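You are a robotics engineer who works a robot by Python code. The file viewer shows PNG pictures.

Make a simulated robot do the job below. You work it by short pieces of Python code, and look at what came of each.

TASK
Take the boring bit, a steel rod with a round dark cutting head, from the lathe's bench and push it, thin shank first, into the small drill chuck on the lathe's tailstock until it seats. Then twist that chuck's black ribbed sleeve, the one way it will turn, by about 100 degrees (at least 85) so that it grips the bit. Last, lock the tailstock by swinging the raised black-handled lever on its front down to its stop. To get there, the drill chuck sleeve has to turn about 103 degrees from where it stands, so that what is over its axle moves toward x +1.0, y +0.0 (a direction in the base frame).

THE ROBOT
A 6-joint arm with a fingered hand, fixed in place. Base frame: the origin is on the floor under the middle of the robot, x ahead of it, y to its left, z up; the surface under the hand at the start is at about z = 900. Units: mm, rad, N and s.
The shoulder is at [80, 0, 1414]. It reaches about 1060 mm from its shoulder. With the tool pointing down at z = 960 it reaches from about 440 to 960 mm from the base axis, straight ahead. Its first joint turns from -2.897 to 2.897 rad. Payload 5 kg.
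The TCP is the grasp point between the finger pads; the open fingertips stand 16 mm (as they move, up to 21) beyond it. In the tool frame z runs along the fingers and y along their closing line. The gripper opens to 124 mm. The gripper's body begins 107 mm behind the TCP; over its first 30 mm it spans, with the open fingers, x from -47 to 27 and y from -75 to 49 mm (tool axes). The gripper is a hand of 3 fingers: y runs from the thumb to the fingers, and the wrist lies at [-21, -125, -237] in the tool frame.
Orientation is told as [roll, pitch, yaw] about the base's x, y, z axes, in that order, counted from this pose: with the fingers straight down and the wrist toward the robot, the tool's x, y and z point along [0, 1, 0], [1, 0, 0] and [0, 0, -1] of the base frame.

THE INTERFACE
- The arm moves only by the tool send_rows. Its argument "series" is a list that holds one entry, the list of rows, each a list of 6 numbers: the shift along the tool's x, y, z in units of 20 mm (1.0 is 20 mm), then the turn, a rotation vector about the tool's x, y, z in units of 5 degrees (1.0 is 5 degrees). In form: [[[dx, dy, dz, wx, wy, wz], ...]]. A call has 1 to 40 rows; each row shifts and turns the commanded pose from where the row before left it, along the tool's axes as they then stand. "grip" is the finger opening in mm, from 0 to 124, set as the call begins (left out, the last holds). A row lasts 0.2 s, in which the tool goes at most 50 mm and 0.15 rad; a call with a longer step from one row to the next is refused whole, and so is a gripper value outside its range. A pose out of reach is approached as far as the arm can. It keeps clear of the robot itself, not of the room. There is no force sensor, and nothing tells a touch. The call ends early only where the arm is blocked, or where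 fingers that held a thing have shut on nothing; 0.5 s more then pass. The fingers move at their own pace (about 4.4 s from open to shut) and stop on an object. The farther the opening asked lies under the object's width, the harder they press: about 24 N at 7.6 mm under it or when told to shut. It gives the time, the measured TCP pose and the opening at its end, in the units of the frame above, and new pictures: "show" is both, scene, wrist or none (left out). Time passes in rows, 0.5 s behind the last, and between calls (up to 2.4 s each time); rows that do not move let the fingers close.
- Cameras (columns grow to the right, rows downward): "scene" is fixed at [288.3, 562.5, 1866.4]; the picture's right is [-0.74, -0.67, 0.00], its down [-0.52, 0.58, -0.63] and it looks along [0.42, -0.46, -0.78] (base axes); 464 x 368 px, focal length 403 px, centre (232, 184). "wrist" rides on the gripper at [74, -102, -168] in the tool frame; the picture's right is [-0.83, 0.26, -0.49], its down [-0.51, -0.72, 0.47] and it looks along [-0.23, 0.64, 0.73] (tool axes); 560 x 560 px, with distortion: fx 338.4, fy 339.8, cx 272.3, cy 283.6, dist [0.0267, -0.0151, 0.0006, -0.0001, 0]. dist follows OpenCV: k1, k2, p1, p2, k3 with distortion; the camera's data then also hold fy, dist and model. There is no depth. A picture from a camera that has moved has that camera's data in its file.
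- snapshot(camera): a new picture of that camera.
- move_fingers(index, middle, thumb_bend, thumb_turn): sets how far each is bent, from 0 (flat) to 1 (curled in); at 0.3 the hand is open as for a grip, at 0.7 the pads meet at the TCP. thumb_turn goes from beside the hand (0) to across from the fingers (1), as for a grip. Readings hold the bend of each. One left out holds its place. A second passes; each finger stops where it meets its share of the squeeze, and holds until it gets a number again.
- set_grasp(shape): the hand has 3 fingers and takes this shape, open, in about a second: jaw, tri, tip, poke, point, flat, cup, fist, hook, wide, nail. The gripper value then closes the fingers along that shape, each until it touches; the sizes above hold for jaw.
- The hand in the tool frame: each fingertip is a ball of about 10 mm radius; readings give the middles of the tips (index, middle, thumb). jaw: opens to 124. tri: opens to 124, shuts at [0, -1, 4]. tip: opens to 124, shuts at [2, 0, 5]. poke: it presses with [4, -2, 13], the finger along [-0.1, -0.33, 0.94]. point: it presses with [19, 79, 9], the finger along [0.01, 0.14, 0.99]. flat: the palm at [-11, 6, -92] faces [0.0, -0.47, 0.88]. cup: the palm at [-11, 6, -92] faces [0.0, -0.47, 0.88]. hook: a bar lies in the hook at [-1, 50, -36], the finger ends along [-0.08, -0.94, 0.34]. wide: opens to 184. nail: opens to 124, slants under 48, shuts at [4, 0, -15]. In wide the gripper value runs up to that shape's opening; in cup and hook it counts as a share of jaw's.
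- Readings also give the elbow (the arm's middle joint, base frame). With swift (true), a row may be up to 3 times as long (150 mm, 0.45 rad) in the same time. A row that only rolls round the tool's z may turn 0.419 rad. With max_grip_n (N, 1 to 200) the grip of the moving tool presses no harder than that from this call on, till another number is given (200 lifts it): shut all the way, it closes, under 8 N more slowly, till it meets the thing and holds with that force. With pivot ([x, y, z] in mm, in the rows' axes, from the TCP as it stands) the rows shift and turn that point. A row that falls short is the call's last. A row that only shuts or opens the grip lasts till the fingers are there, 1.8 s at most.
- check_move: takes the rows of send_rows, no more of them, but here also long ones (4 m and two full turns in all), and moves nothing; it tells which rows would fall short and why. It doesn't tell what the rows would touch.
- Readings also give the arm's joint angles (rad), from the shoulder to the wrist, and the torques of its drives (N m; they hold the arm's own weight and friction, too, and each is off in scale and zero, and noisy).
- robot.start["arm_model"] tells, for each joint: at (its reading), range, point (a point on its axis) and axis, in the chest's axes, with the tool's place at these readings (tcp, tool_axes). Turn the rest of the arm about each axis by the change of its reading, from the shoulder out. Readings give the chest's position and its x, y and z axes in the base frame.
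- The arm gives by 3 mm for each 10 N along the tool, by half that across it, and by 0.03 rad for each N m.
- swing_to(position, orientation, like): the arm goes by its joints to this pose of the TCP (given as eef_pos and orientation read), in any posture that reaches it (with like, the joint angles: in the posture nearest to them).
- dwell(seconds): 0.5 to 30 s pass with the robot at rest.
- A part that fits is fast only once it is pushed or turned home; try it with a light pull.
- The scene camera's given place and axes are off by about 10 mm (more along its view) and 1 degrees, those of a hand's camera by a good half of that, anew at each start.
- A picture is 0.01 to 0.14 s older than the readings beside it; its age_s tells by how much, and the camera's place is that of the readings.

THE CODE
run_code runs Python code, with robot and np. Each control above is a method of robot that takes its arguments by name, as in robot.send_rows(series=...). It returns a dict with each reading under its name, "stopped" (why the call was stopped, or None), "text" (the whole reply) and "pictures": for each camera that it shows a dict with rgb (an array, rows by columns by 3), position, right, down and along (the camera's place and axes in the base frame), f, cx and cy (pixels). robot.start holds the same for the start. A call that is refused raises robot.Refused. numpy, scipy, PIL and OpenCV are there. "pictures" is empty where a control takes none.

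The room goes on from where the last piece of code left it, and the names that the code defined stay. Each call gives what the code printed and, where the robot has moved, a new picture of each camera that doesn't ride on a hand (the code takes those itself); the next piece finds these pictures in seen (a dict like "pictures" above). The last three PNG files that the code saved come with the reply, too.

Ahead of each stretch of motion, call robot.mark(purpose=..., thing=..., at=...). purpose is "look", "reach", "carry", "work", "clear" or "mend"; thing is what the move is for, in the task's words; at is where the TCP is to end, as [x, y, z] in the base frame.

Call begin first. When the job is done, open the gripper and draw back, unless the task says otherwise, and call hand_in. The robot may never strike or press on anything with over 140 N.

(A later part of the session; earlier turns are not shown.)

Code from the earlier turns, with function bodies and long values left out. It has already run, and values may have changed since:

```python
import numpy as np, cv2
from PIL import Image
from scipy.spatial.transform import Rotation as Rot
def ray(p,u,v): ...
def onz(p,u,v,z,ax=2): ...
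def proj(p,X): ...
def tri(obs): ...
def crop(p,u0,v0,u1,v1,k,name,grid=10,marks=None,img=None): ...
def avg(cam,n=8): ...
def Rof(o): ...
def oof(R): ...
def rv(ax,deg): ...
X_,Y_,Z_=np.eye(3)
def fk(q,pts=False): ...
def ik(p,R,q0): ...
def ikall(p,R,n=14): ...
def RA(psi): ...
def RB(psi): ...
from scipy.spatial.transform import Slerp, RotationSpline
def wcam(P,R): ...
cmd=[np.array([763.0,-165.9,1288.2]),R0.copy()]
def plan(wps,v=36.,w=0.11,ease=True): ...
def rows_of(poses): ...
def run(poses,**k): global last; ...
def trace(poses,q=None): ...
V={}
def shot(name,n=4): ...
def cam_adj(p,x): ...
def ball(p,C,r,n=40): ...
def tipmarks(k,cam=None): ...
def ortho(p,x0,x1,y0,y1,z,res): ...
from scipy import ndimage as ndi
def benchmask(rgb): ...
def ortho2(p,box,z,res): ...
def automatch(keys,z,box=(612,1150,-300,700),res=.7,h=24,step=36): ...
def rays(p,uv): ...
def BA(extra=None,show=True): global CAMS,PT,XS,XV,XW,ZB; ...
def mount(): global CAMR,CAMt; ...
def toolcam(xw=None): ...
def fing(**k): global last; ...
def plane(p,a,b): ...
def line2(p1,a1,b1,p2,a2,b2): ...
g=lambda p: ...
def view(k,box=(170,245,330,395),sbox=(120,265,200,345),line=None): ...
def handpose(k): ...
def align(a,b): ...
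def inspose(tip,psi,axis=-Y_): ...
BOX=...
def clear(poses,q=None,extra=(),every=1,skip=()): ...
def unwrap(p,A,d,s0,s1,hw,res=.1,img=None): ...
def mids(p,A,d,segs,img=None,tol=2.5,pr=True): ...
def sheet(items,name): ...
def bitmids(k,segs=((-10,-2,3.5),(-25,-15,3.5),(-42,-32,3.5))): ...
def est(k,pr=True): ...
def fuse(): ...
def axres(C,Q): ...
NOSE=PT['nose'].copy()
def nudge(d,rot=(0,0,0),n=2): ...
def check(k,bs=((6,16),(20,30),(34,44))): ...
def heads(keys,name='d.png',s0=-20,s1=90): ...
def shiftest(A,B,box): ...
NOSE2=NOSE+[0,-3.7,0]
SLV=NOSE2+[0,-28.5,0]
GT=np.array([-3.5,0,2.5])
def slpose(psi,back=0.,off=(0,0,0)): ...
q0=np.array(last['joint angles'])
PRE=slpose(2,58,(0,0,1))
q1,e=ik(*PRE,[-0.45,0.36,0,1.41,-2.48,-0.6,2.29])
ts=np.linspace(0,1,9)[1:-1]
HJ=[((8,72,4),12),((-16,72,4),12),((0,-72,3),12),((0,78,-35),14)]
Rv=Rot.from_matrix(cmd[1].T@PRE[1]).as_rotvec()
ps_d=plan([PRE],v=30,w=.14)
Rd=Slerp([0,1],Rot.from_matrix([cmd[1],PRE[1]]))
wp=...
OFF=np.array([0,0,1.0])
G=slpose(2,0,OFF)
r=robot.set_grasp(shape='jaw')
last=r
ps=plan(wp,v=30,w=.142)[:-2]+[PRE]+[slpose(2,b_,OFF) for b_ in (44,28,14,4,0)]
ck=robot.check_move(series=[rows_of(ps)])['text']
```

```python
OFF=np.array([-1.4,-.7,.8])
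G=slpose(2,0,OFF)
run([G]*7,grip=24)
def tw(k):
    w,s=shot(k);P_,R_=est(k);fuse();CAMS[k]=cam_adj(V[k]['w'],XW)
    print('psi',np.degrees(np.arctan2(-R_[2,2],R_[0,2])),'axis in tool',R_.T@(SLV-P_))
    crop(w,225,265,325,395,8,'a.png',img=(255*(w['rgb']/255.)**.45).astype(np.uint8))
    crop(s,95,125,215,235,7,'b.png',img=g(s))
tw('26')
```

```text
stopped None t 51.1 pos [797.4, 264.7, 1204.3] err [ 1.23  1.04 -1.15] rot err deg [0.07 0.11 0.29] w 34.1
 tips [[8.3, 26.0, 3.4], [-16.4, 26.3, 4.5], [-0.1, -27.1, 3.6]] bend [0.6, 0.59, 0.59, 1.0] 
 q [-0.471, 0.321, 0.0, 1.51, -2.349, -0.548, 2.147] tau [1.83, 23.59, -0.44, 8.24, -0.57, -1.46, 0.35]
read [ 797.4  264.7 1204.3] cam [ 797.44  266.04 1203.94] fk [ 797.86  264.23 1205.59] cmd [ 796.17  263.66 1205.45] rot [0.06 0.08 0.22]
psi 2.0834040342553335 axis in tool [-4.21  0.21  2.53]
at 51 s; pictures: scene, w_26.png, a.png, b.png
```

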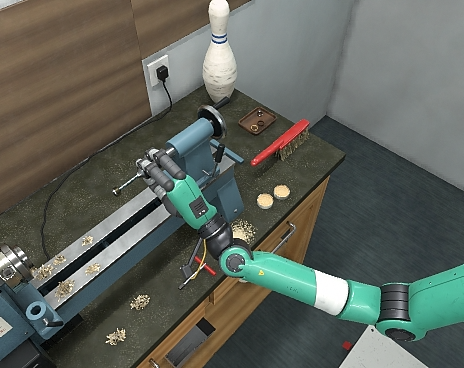

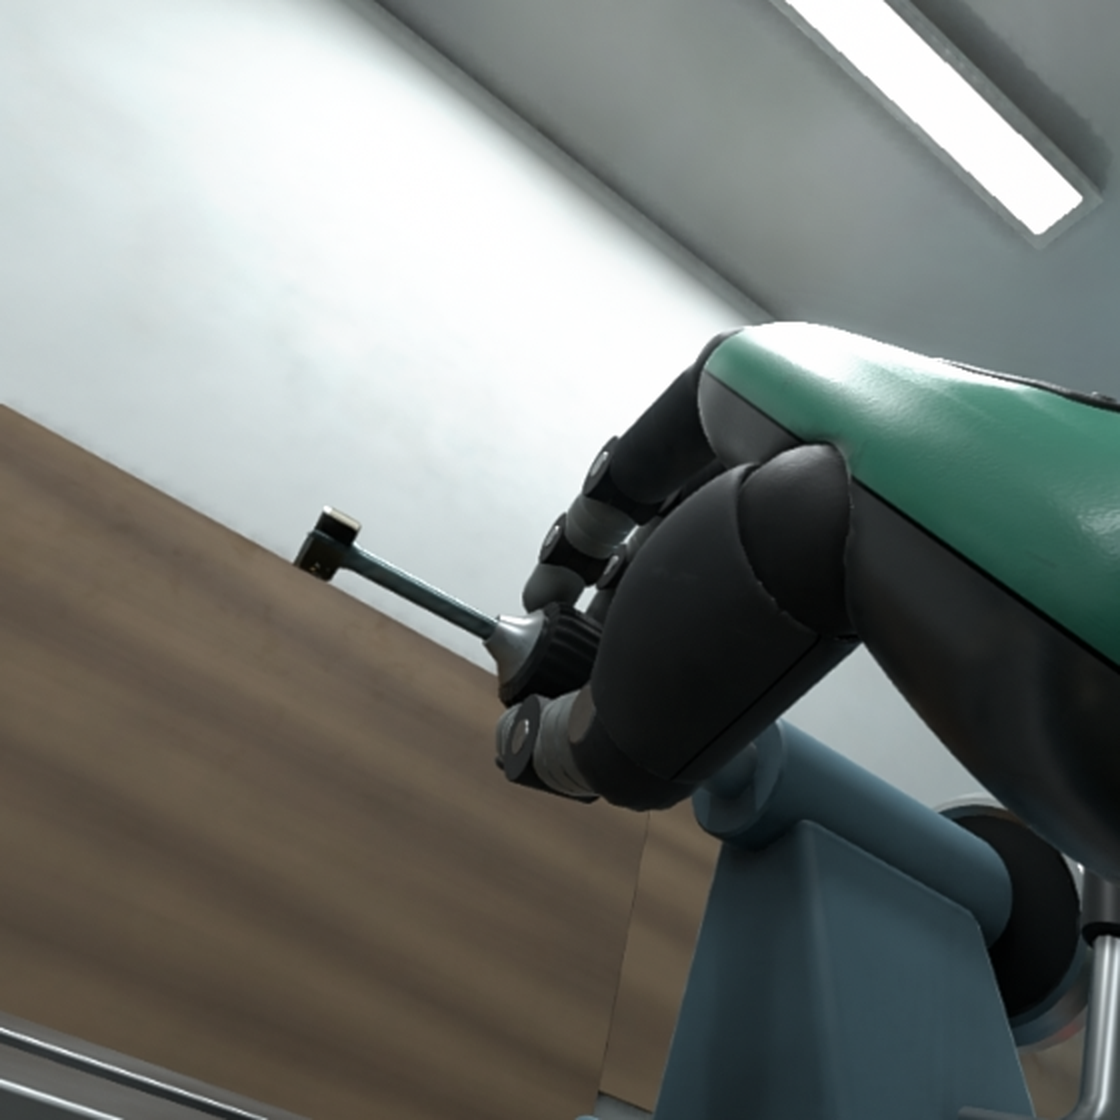

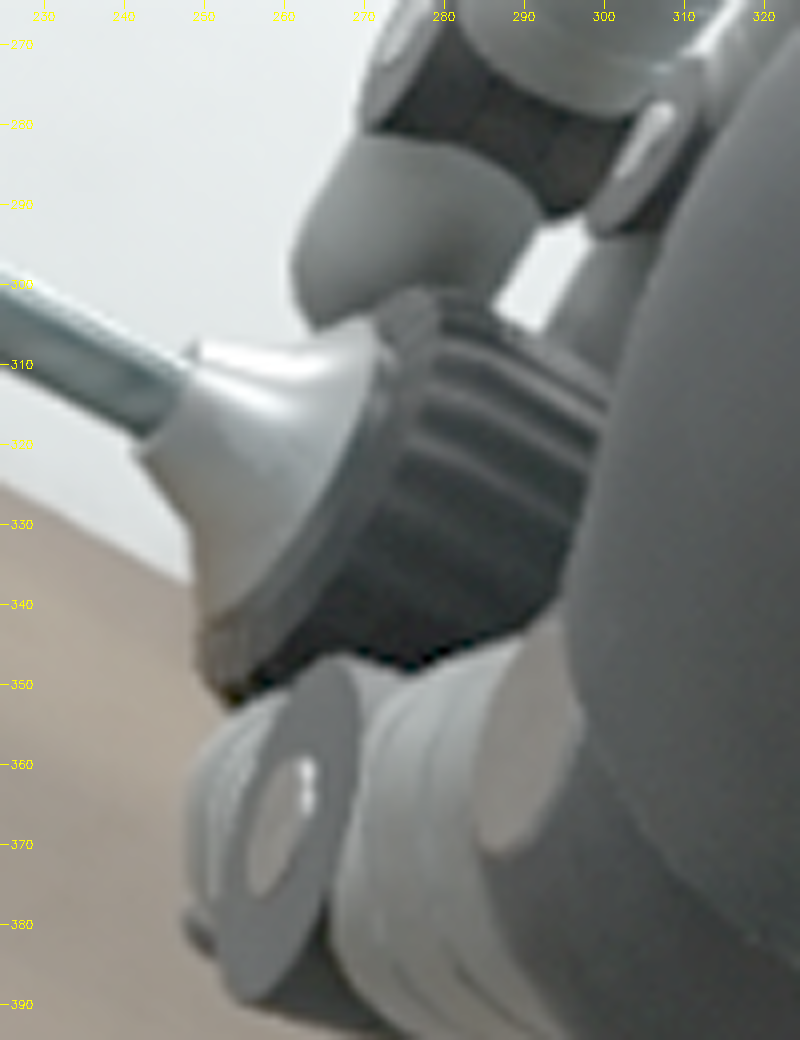

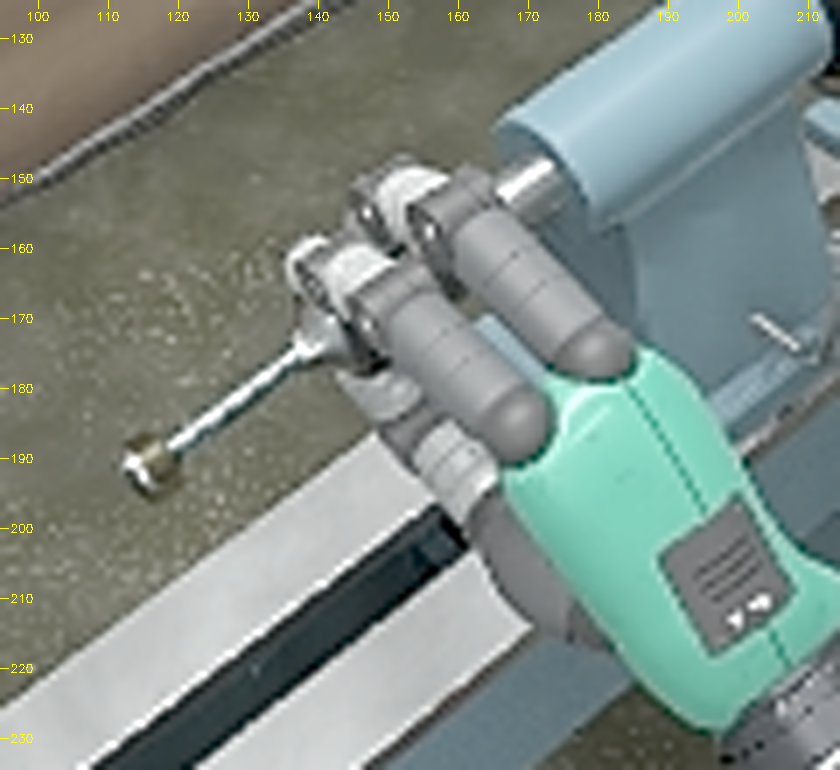

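```python
def off(psi): return OFF+np.array([1.2,0,0])*np.clip((psi-2)/60,0,1)
robot.mark(purpose='work',thing='drill chuck sleeve',at=[801,264,1208])
run([slpose(a,0,off(a)) for a in (4,8,12.5,17,21.5,26,29)])
tw('27')
def cyl(k,s0=-40,s1=-14,r=19.2,a0=-80,a1=190,N=None):
    p=CAMS[k];N=NOSE2 if N is None else N
    th=np.radians(np.arange(a0,a1,.25));ss=np.arange(s0,s1,.2)
    nr=np.c_[-np.cos(th),0*th,np.sin(th)]
    G=N+ss[:,None,None]*Y_+r*nr[None]
    uv=proj(p,G.reshape(-1,3)).reshape(len(ss),len(th),2)
    U=ndi.map_coordinates(p['rgb'].astype(float).mean(2),[uv[...,1],uv[...,0]],order=3,mode='nearest')
    v=p['position']-G;vis=(v*nr[None]).sum(-1)>0
    return U*vis
def cylsheet(keys,name='c.png'):
    rows=[]
    for k in keys:
        a=(255*np.clip(cyl(k)/130,0,1)**.55).astype(np.uint8);a=np.dstack([a]*3).copy()
        for t in range(-70,190,10): x=(t+80)*4;cv2.line(a,(x,0),(x,6),(255,255,0),1);cv2.putText(a,str(t),(x-10,17),0,.35,(255,255,0),1)
        rows.append(a)
    Image.fromarray(np.vstack(rows)).save(name)
cylsheet(['12','24','26','27'])
```

```text
stopped None t 52.8 pos [798.8, 264.9, 1205.8] err [ 1.78  1.24 -0.78] rot err deg [ 0.   -0.19  0.  ] w 33.1
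 tips [[8.4, 25.6, 4.2], [-16.4, 26.3, 4.5], [-0.1, -27.1, 3.6]] bend [0.6, 0.6, 0.59, 1.0] 
 q [-0.496, 0.361, 0.0, 1.799, -0.909, -0.639, 0.724] tau [0.64, 23.11, -0.44, 7.33, -0.3, 0.7, 0.3]
read [ 798.8  264.9 1205.8] cam [ 797.68  266.87 1205.48] fk [ 798.16  265.08 1206.09] cmd [ 797.02  263.66 1206.58] rot [-0.02 -0.18  0.02]
psi 28.822316252164978 axis in tool [-4.76 -0.18  2.14]
at 53 s; pictures: scene, a.png, b.png, c.png
```

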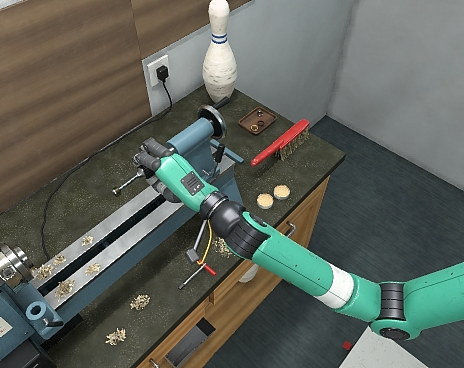

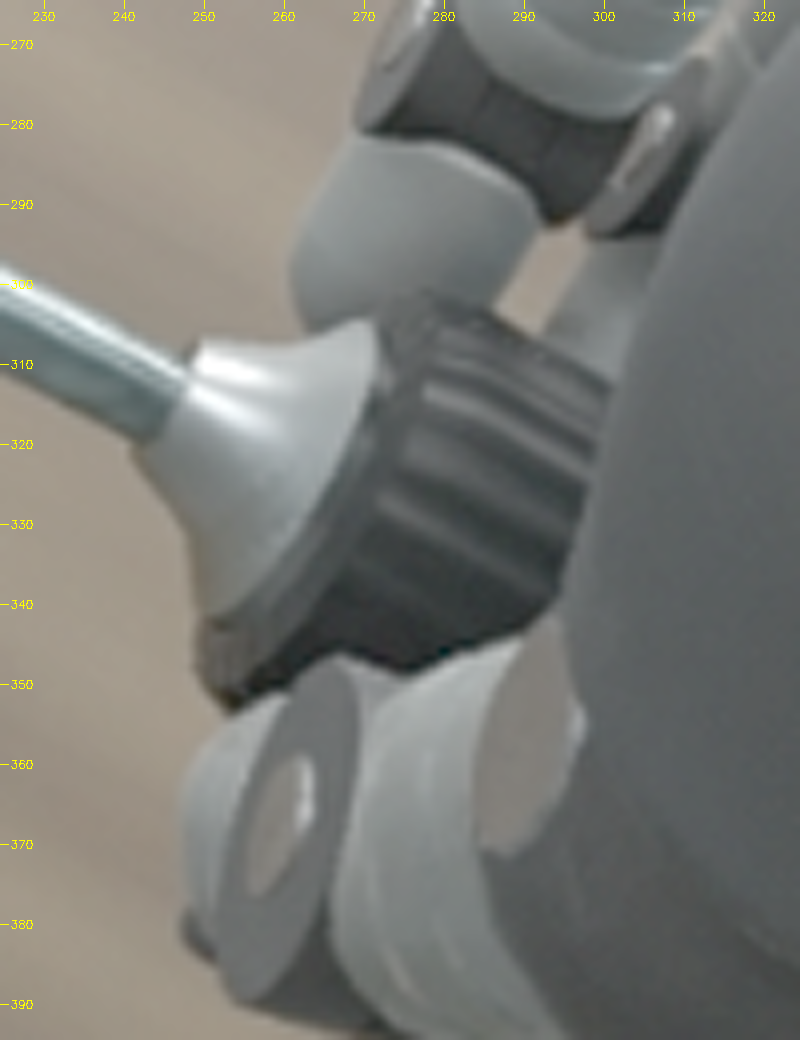

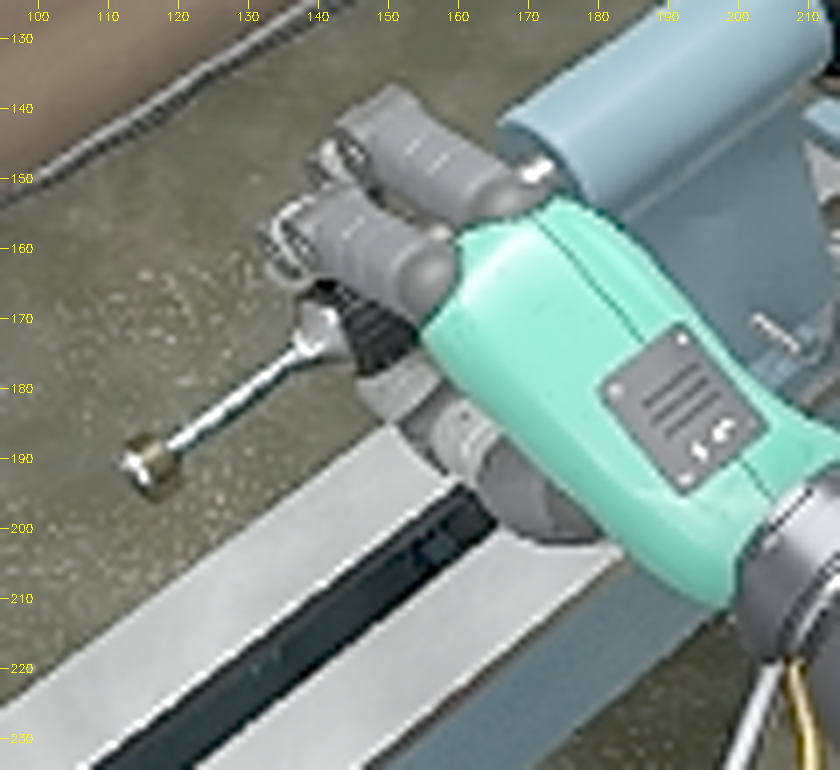

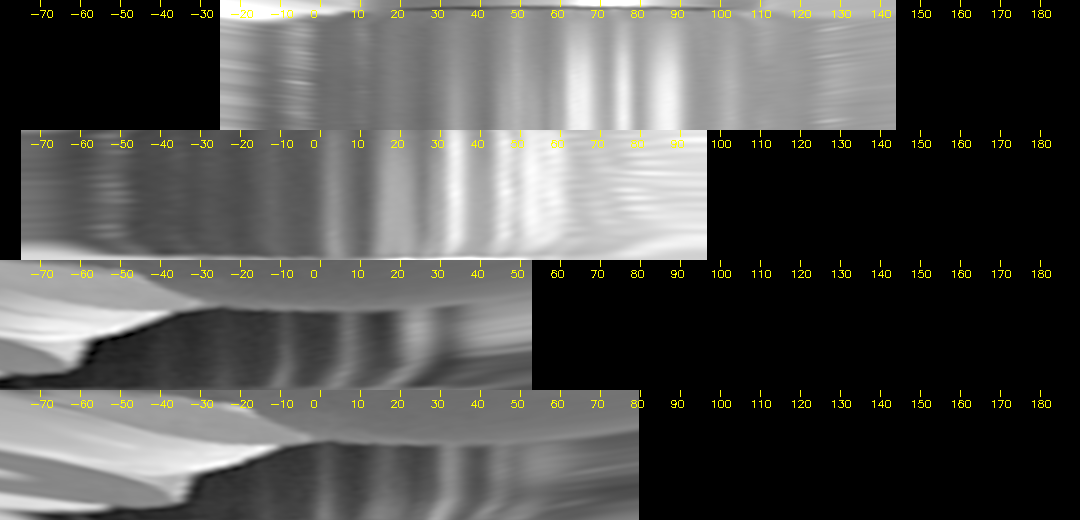

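```python
def off(psi): return OFF+np.array([.6,0,0])*np.clip((psi-2)/30,0,1)
run([slpose(a,0,off(a)) for a in (32,38,44.5,51,57.5,63.5,66.5)])
tw('28');cylsheet(['26','27','28'])
```

```text
stopped None t 54.6 pos [799.2, 264.7, 1206.9] err [ 0.93  1.04 -0.76] rot err deg [ 0.16 -0.16 -0.05] w 33.2
 tips [[7.9, 24.7, 4.5], [-16.4, 26.3, 4.5], [-0.1, -27.1, 3.6]] bend [0.6, 0.6, 0.59, 1.0] 
 q [-0.443, 0.695, 0.0, 1.74, -0.386, -1.433, 0.288] tau [2.82, 29.5, 0.71, 5.46, -0.7, 1.5, 0.21]
read [ 799.2  264.7 1206.9] cam [ 800.34  264.87 1205.98] fk [ 800.05  263.98 1207.31] cmd [ 798.27  263.66 1207.66] rot [ 0.15 -0.1  -0.04]
psi 66.39512903983648 axis in tool [-3.75 -0.58  2.03]
at 55 s; pictures: scene, a.png, b.png, c.png
```

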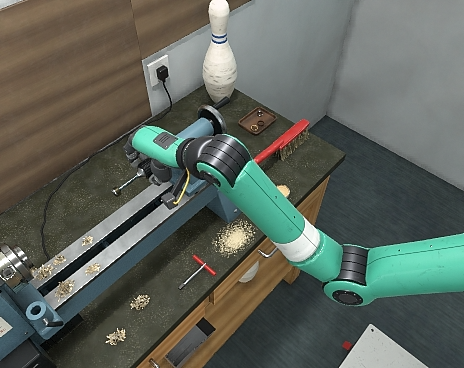

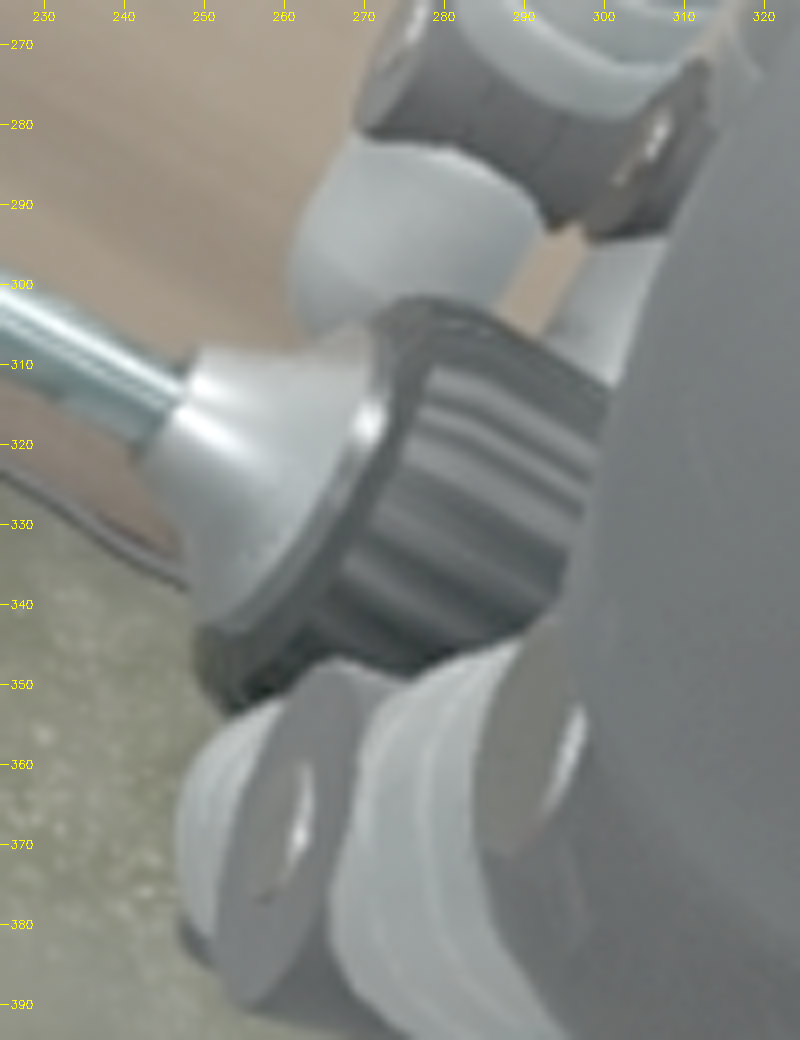

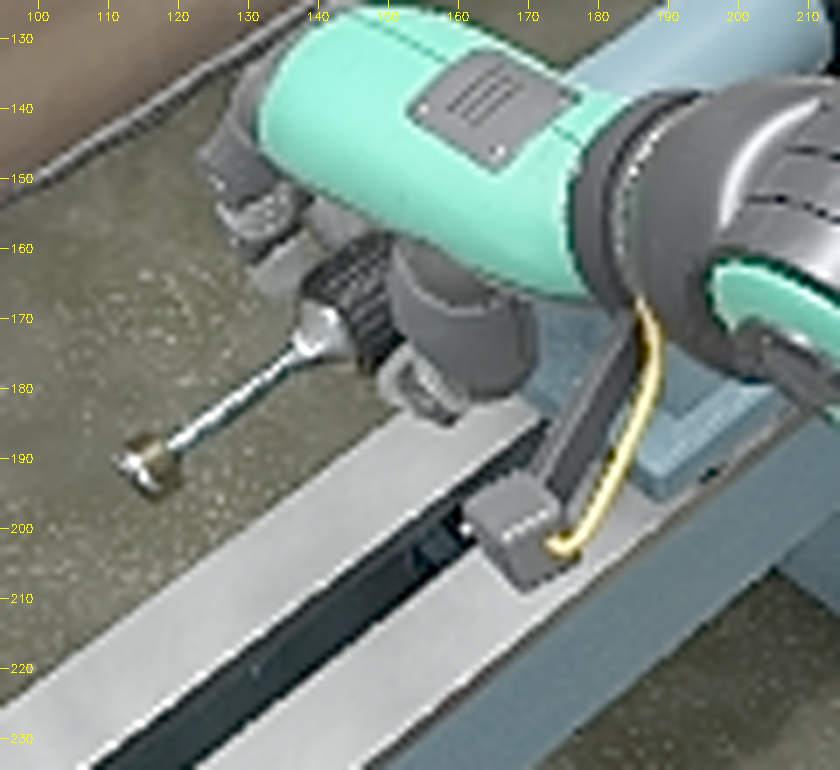

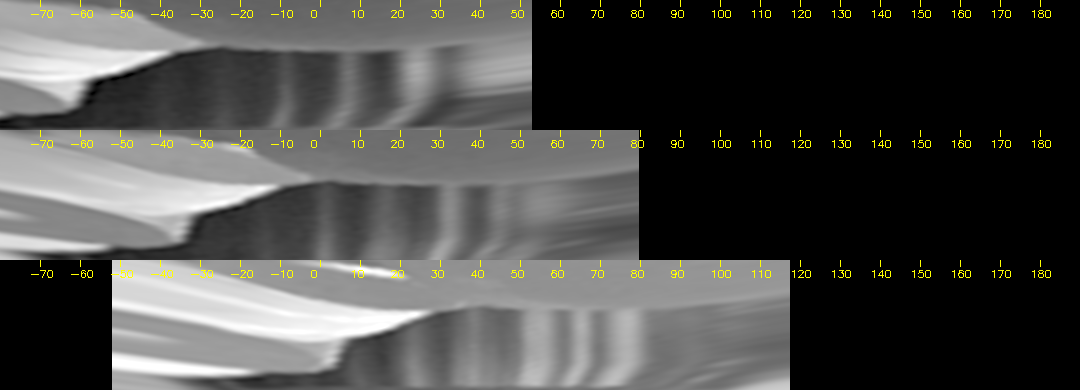

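```python
run([slpose(a,0,off(a)) for a in (69.5,75.5,82,88.5,94.5,99.5,102.5,104)])
tw('29');cylsheet(['12','27','28','29'])
```

```text
stopped None t 56.5 pos [800.8, 263.9, 1205.6] err [ 0.93  0.24 -2.19] rot err deg [ 0.11 -0.36  0.03] w 32.4
 tips [[8.6, 24.6, 4.4], [-16.7, 25.7, 4.1], [-0.7, -28.1, 3.3]] bend [0.61, 0.6, 0.59, 1.0] 
 q [-0.354, 1.11, 0.0, 1.15, -0.141, -1.869, 0.286] tau [1.8, 36.8, -0.18, 7.04, -0.06, -1.01, 0.03]
read [ 800.8  263.9 1205.6] cam [ 801.79  264.13 1206.  ] fk [ 800.99  264.68 1208.59] cmd [ 799.87  263.66 1207.79] rot [ 0.15 -0.41  0.03]
psi 103.58978308149022 axis in tool [-3.29 -0.66  2.03]
at 57 s; pictures: scene, a.png, b.png, c.png
```

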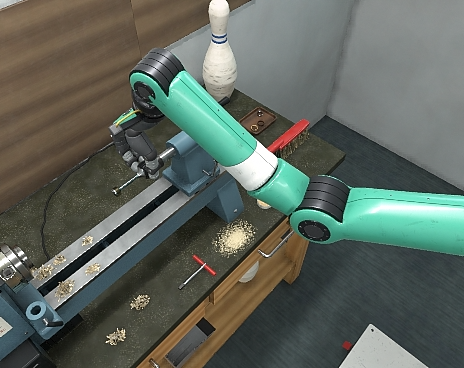

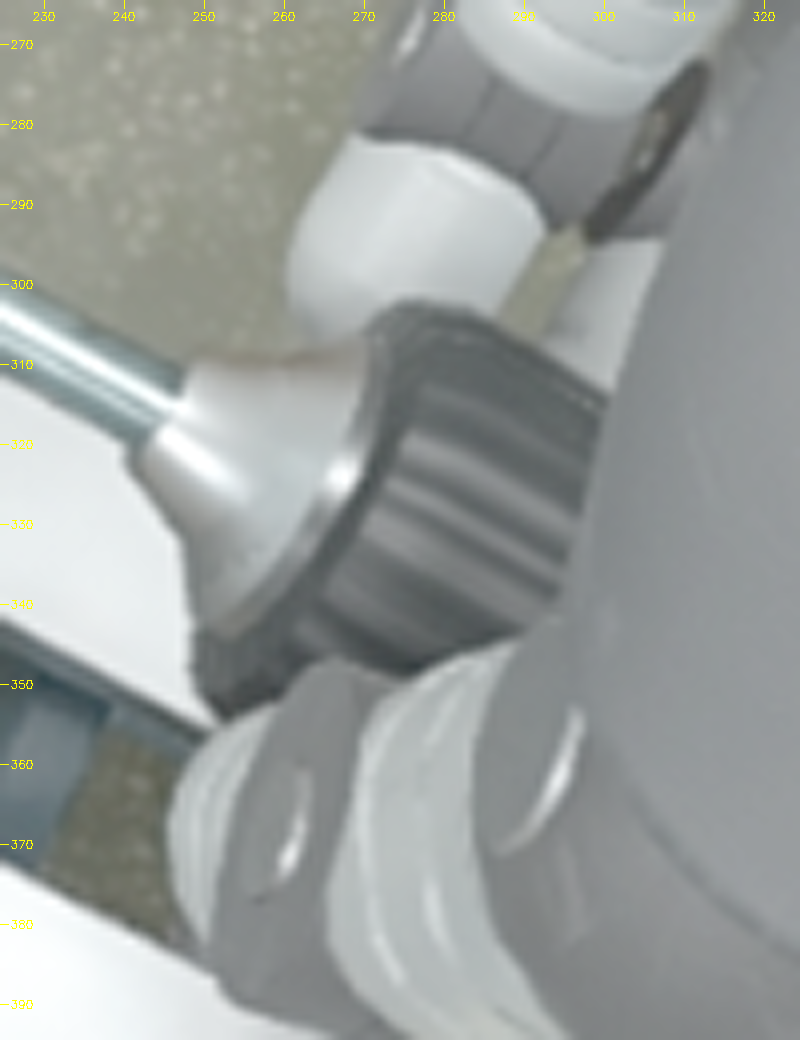

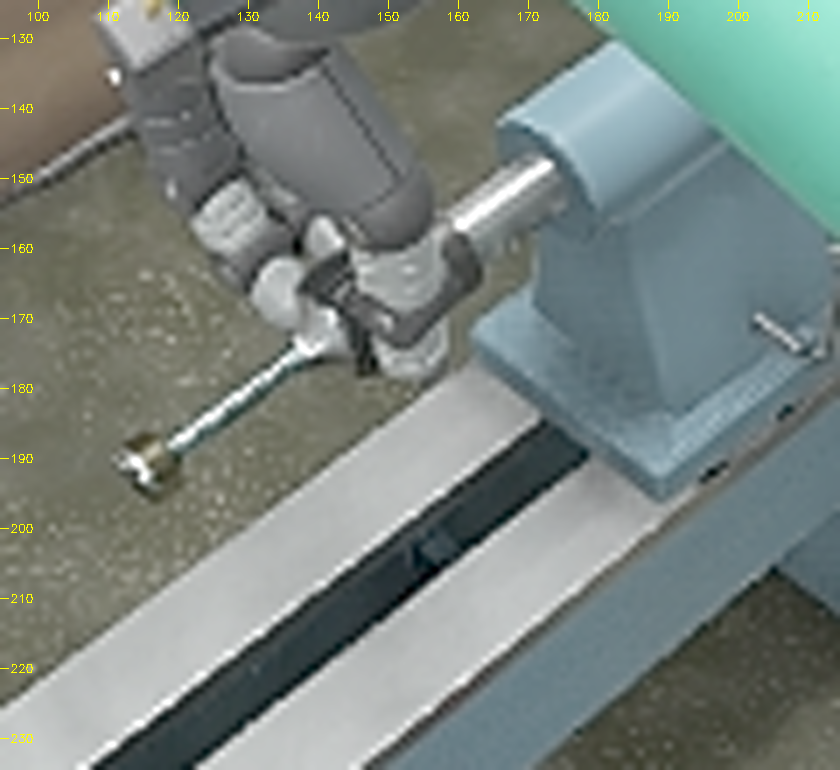

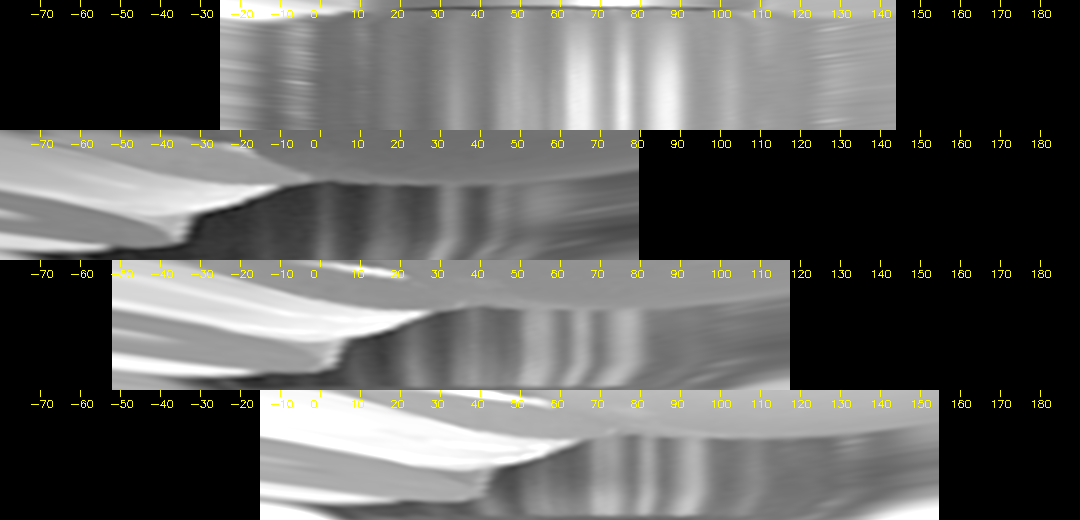

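```python
run([slpose(a,0,off(a)) for a in (106.5,109,111)])
tw('30');cylsheet(['12','28','29','30'])
```

```text
stopped None t 57.4 pos [801.4, 264.0, 1204.7] err [ 1.24  0.34 -3.  ] rot err deg [-0.16 -0.37  0.18] w 32.3
 tips [[8.6, 24.6, 4.4], [-15.9, 25.0, 3.9], [0.5, -26.4, 3.5]] bend [0.61, 0.6, 0.59, 1.0] 
 q [-0.34, 1.201, 0.0, 0.958, -0.099, -1.89, 0.293] tau [1.75, 40.68, 0.11, 8.59, -0.03, -0.48, 0.09]
read [ 801.4  264.  1204.7] cam [ 801.21  263.84 1205.84] fk [ 800.01  264.34 1206.01] cmd [ 800.16  263.66 1207.7 ] rot [-0.13 -0.28  0.13]
psi 110.72178490777237 axis in tool [-3.15 -0.62  1.11]
at 57 s; pictures: scene, a.png, b.png, c.png
```

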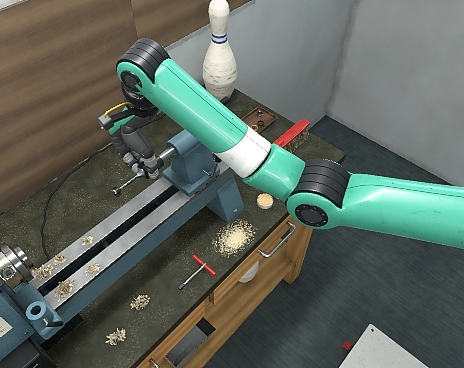

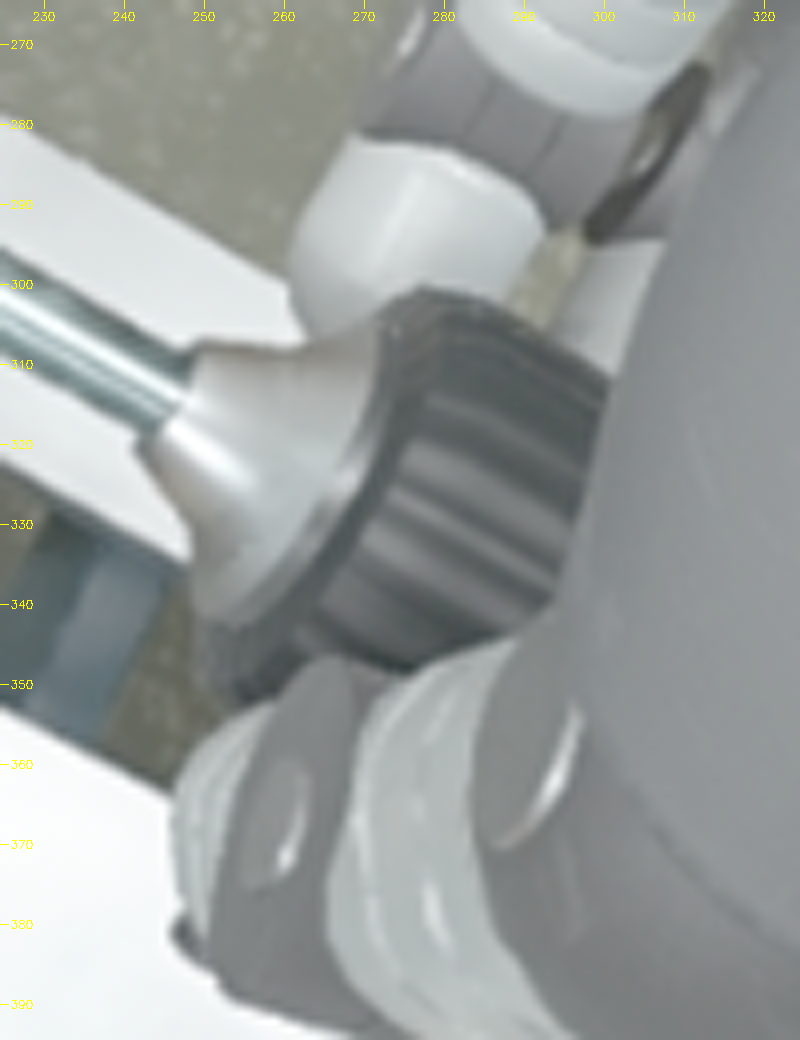

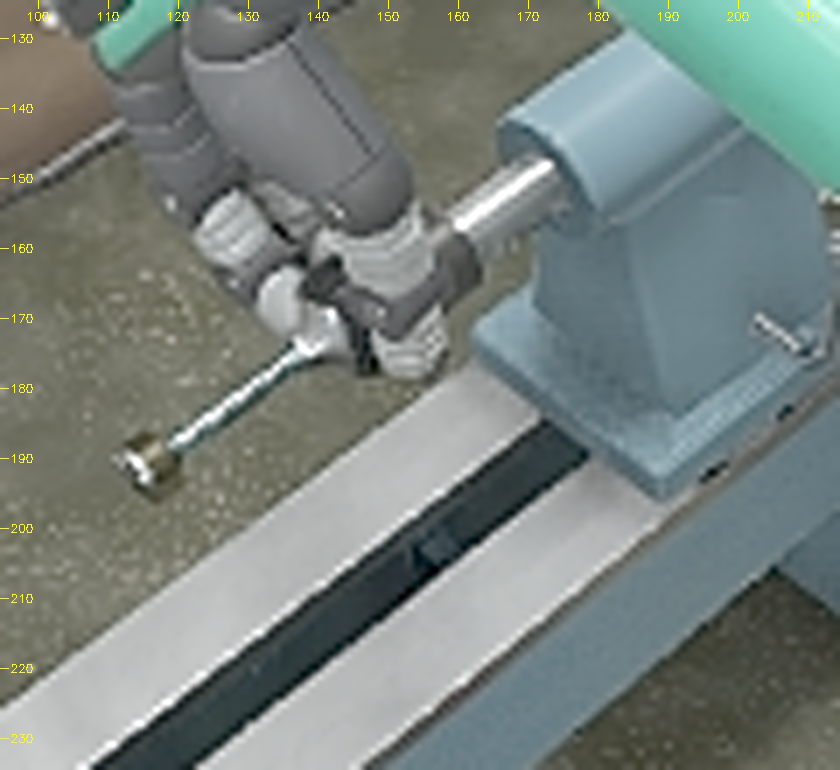

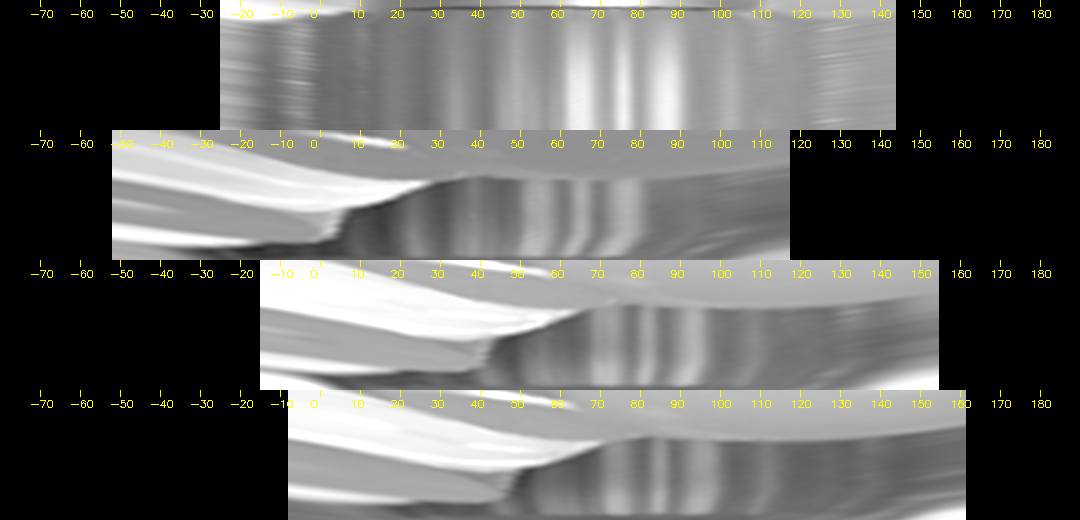

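```python
ks=['26','27','28','29','30']
sheet([unwrap(CAMS[k],NOSE2,Y_,-40,70,22,.14) for k in ks[2:]],'a.png')
for k in ks:
    print(k);m=mids(CAMS[k],NOSE2,Y_,[(-5,-3,6.6),(-14.5,-13.5,17.5)],tol=2.3)
    U,ss,ll,n=unwrap(CAMS[k],NOSE2,Y_,-22,-18,24,.05);pf=U.mean((1,2));gr=np.gradient(pf);i=np.argmin(gr*(ll<-16)*(ll>-22));print('  top edge',ll[i])
```

```text
26
  seg -5 -3 mid 0.37 r 5.79 n [ 0.53  0.   -0.85]
  seg -14.5 -13.5 mid -0.61 r 17.67 n [ 0.53  0.   -0.85]
  top edge -20.149999999999945
27
  seg -5 -3 mid 0.26 r 6.32 n [ 0.09  0.   -1.  ]
  seg -14.5 -13.5 mid -0.69 r 18.21 n [ 0.09  0.   -1.  ]
  top edge -20.049999999999944
28
  seg -5 -3 mid 2.55 r 6.72 n [-0.54  0.   -0.84]
  seg -14.5 -13.5 mid -0.40 r 17.29 n [-0.54  0.   -0.84]
  top edge -19.949999999999942
29
  seg -5 -3 mid 0.66 r 5.81 n [-0.94  0.   -0.35]
  seg -14.5 -13.5 mid 1.47 r 18.47 n [-0.94  0.   -0.35]
  top edge -19.599999999999937
30
  seg -5 -3 mid -0.60 r 6.42 n [-0.97  0.   -0.23]
  seg -14.5 -13.5 mid 1.14 r 18.13 n [-0.97  0.   -0.23]
  top edge -20.149999999999945
at 57 s; pictures: a.png
```

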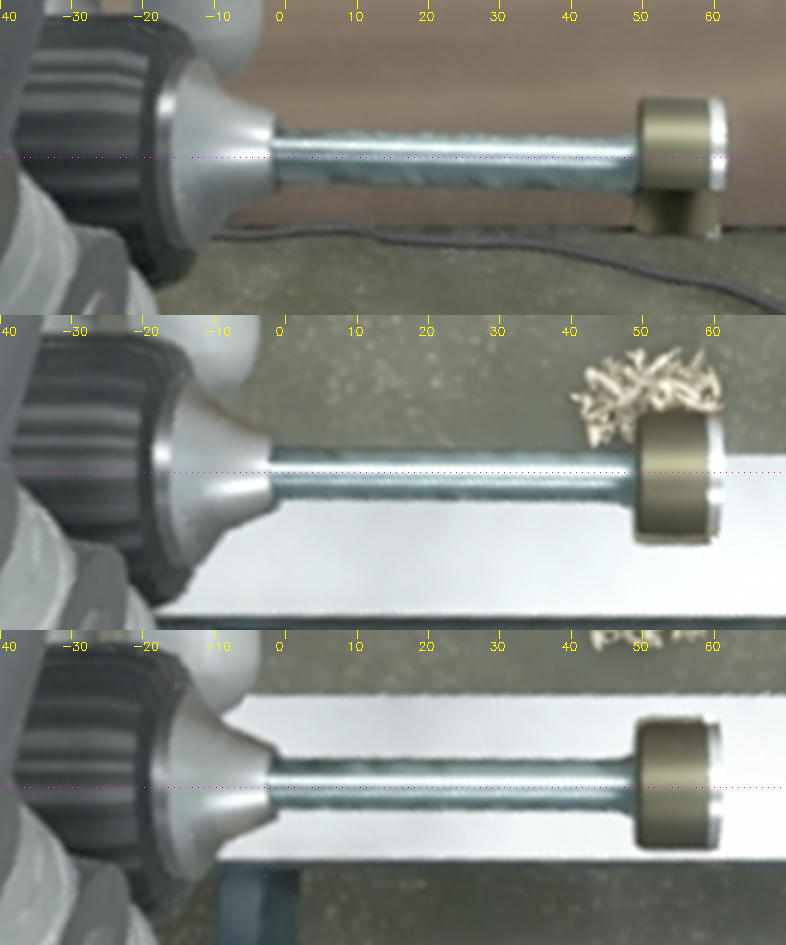

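```python
wbig=avg('wrist',40);CAMS['30']['rgb']=wbig['rgb']
def resid(k,N,s0=-42,s1=-15,a0=-80,a1=190):
    U=cyl(k,s0,s1,19.2,a0,a1,N);Lg=np.log(np.maximum(U,1)+4);return (Lg-np.median(Lg[25:115],0))*(U>0)
r1=np.mean([resid(k,NOSE) for k in ('13','14','15','16','17','18','19')]+[resid(k,NOSE2) for k in ('20','21','22','23')],0)
rows=[resid('12',NOSE),r1,resid('24',NOSE2),resid('27',NOSE2),resid('28',NOSE2),resid('29',NOSE2),resid('30',NOSE2)]
out=[]
for r_ in rows:
    a=np.clip(128+r_*900,0,255).astype(np.uint8);a=np.dstack([a]*3).copy()
    for t in range(-70,190,10): x=(t+80)*4;cv2.line(a,(x,0),(x,6),(255,255,0),1);cv2.putText(a,str(t),(x-10,17),0,.35,(255,0,0),1)
    out.append(a)
Image.fromarray(np.vstack(out)).save('a.png')
crop(wbig,235,290,310,360,14,'b.png',img=np.clip(wbig['rgb']*3.,0,255).astype(np.uint8))
Image.fromarray(wbig['rgb']).resize((1120,1120),Image.LANCZOS).save('c.png')
```

```text
at 57 s; pictures: a.png, b.png, c.png
```

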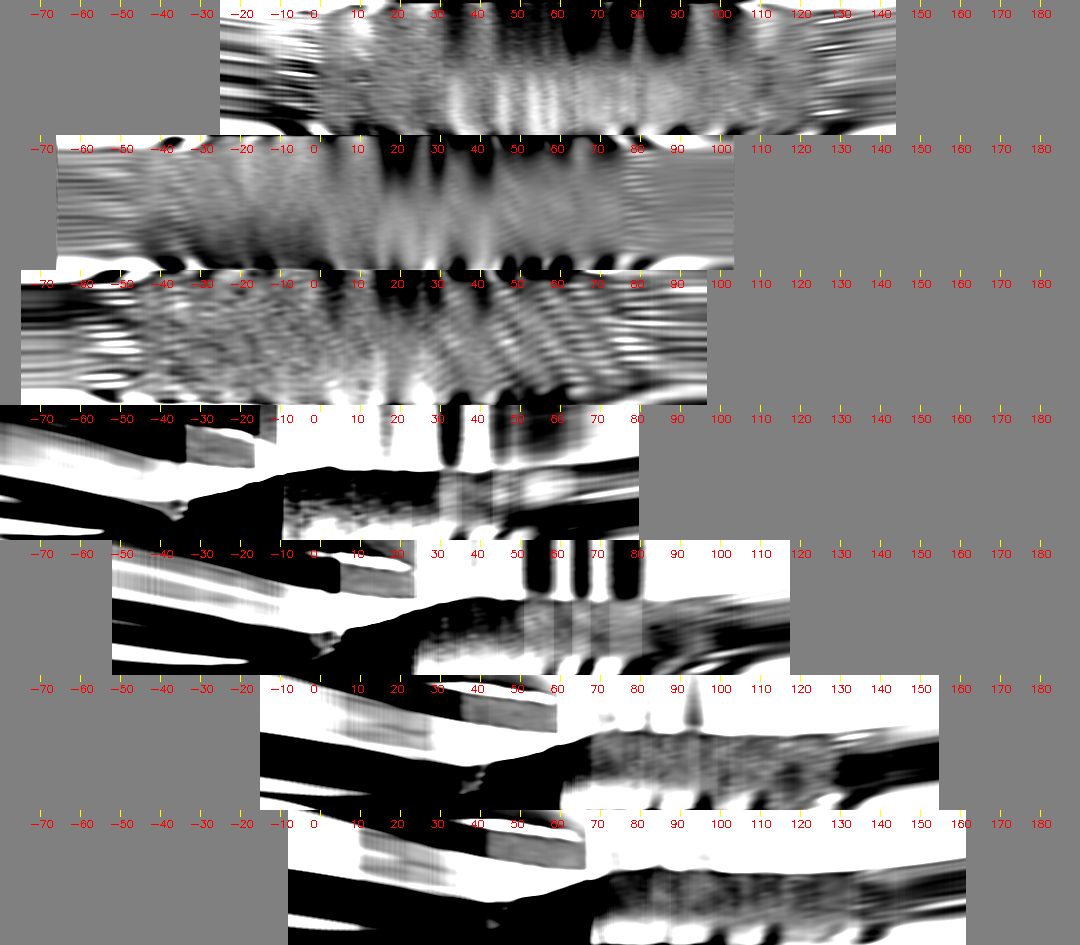

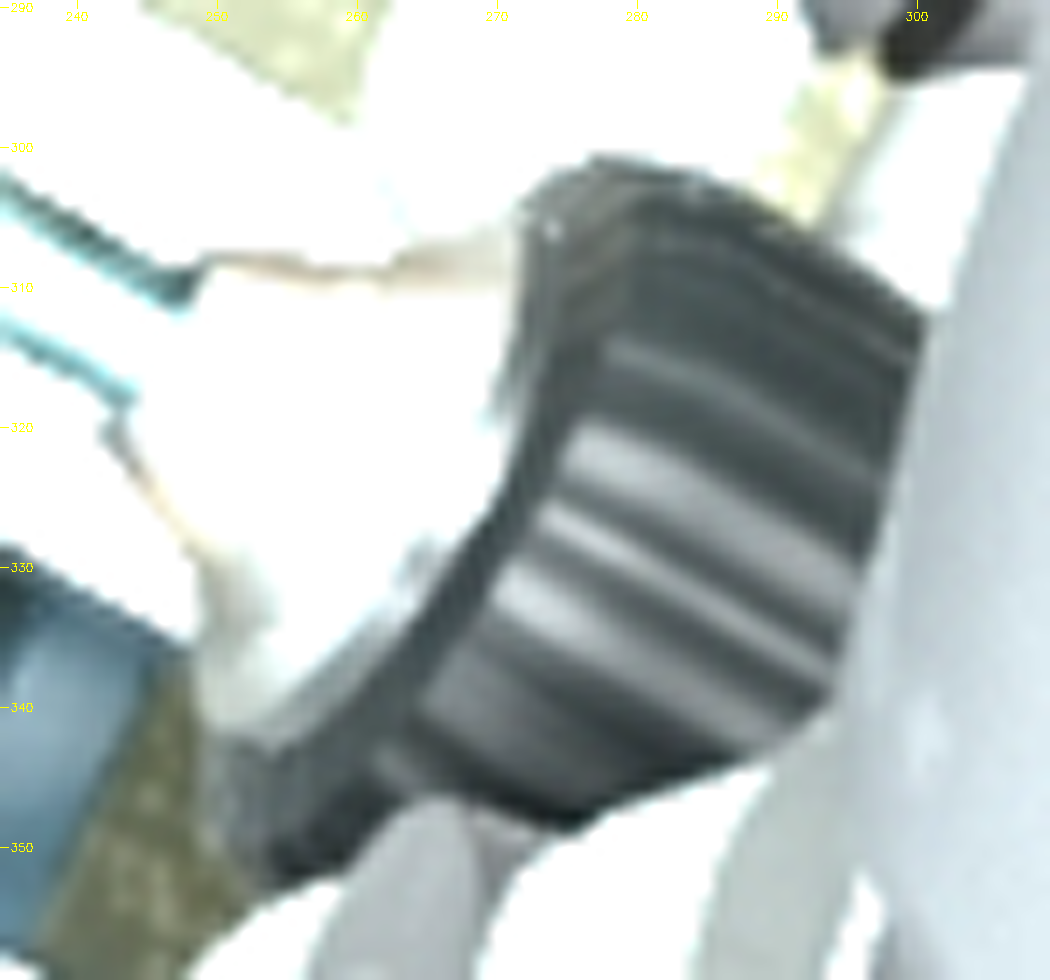

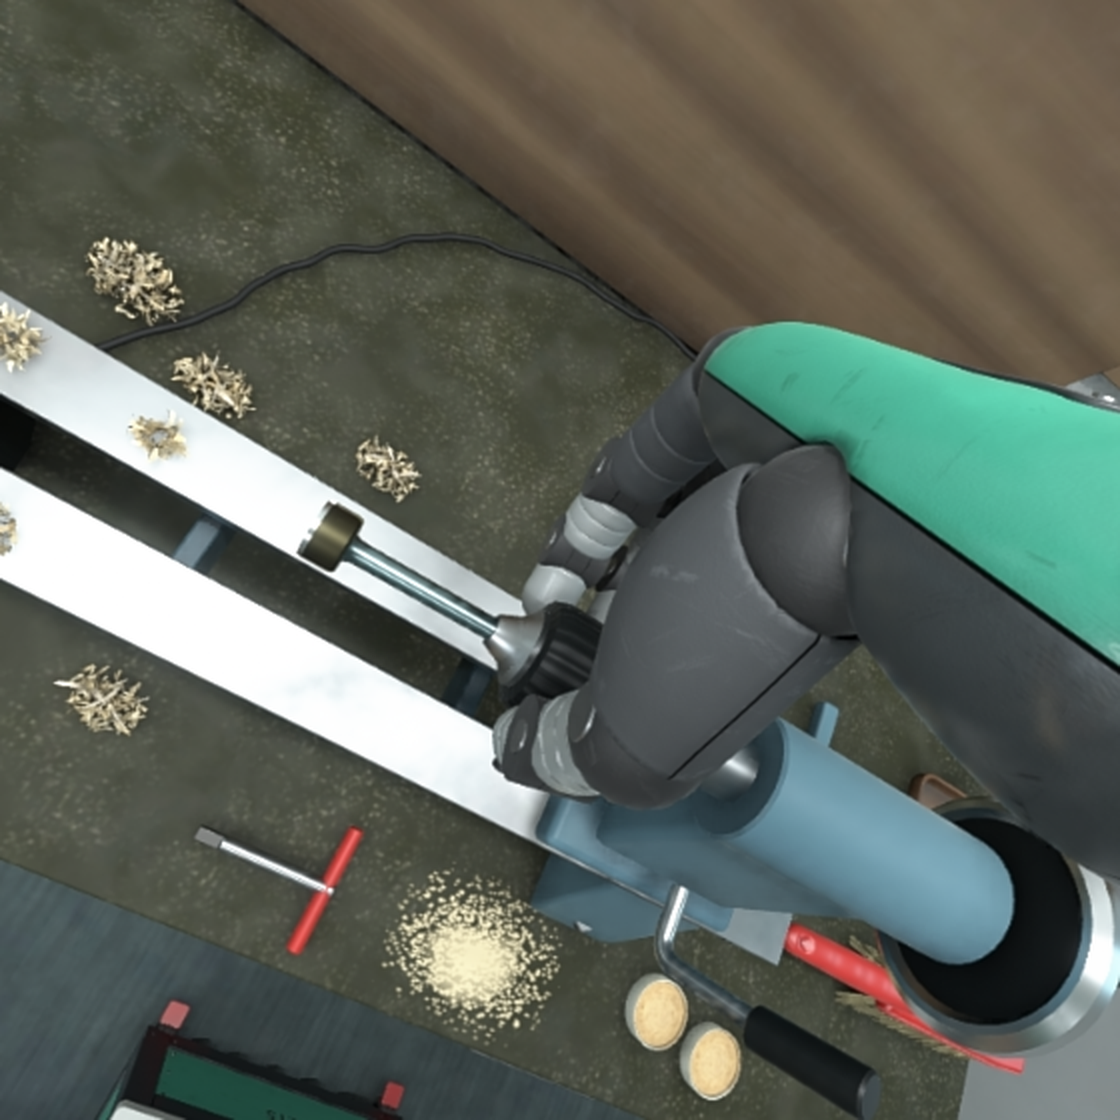

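```python
ps=[slpose(a,0,off(a)) for a in (111,112.5,114,115.5,117)]
ck=robot.check_move(series=[rows_of(ps)])['text'];print(ck)
if 'every row' in ck:
    run(ps,grip=0)
    tw('31')
    def centre(k,N=None):
        U,ss,ll,n=unwrap(CAMS[k],NOSE2 if N is None else N,Y_,-22,-18,24,.05);pf=U.mean((1,2));gr=np.gradient(pf);i=np.argmin(gr*(ll<-16)*(ll>-23));e=ll[i]+19.7
        CAMS[k]['position']=CAMS[k]['position']-n*e;print(k,'shift',round(e,2))
    for k in ('26','27','28','29','30','31'): centre(k)
    cylsheet(['12','28','29','30','31'])
```

```text
every row is in reach
fingertips at the last pose, as now bent (base frame): [[822.0, 273.0, 1192.0], [822.0, 248.0, 1192.0], [776.0, 265.0, 1216.0]]
stopped None t 58.8 pos [800.5, 264.6, 1203.8] err [ 0.1   0.94 -3.79] rot err deg [-0.   -0.76 -0.29] w 32.0
 tips [[8.4, 23.6, 4.4], [-15.6, 25.5, 3.8], [0.6, -28.0, 3.8]] bend [0.61, 0.61, 0.59, 1.0] 
 q [-0.328, 1.29, 0.0, 0.763, -0.063, -1.876, 0.307] tau [1.77, 45.11, -0.04, 10.12, -0.06, 1.09, 0.19]
read [ 800.5  264.6 1203.8] cam [ 802.13  264.55 1202.42] fk [ 800.51  264.4  1204.59] cmd [ 800.4   263.66 1207.59] rot [ 0.   -0.69 -0.23]
psi 116.31162265243188 axis in tool [-3.68 -1.36 -0.53]
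26 shift -0.45
27 shift -0.35
28 shift -0.25
29 shift 0.1
30 shift -0.45
31 shift -0.15
at 59 s; pictures: scene, a.png, b.png, c.png
```

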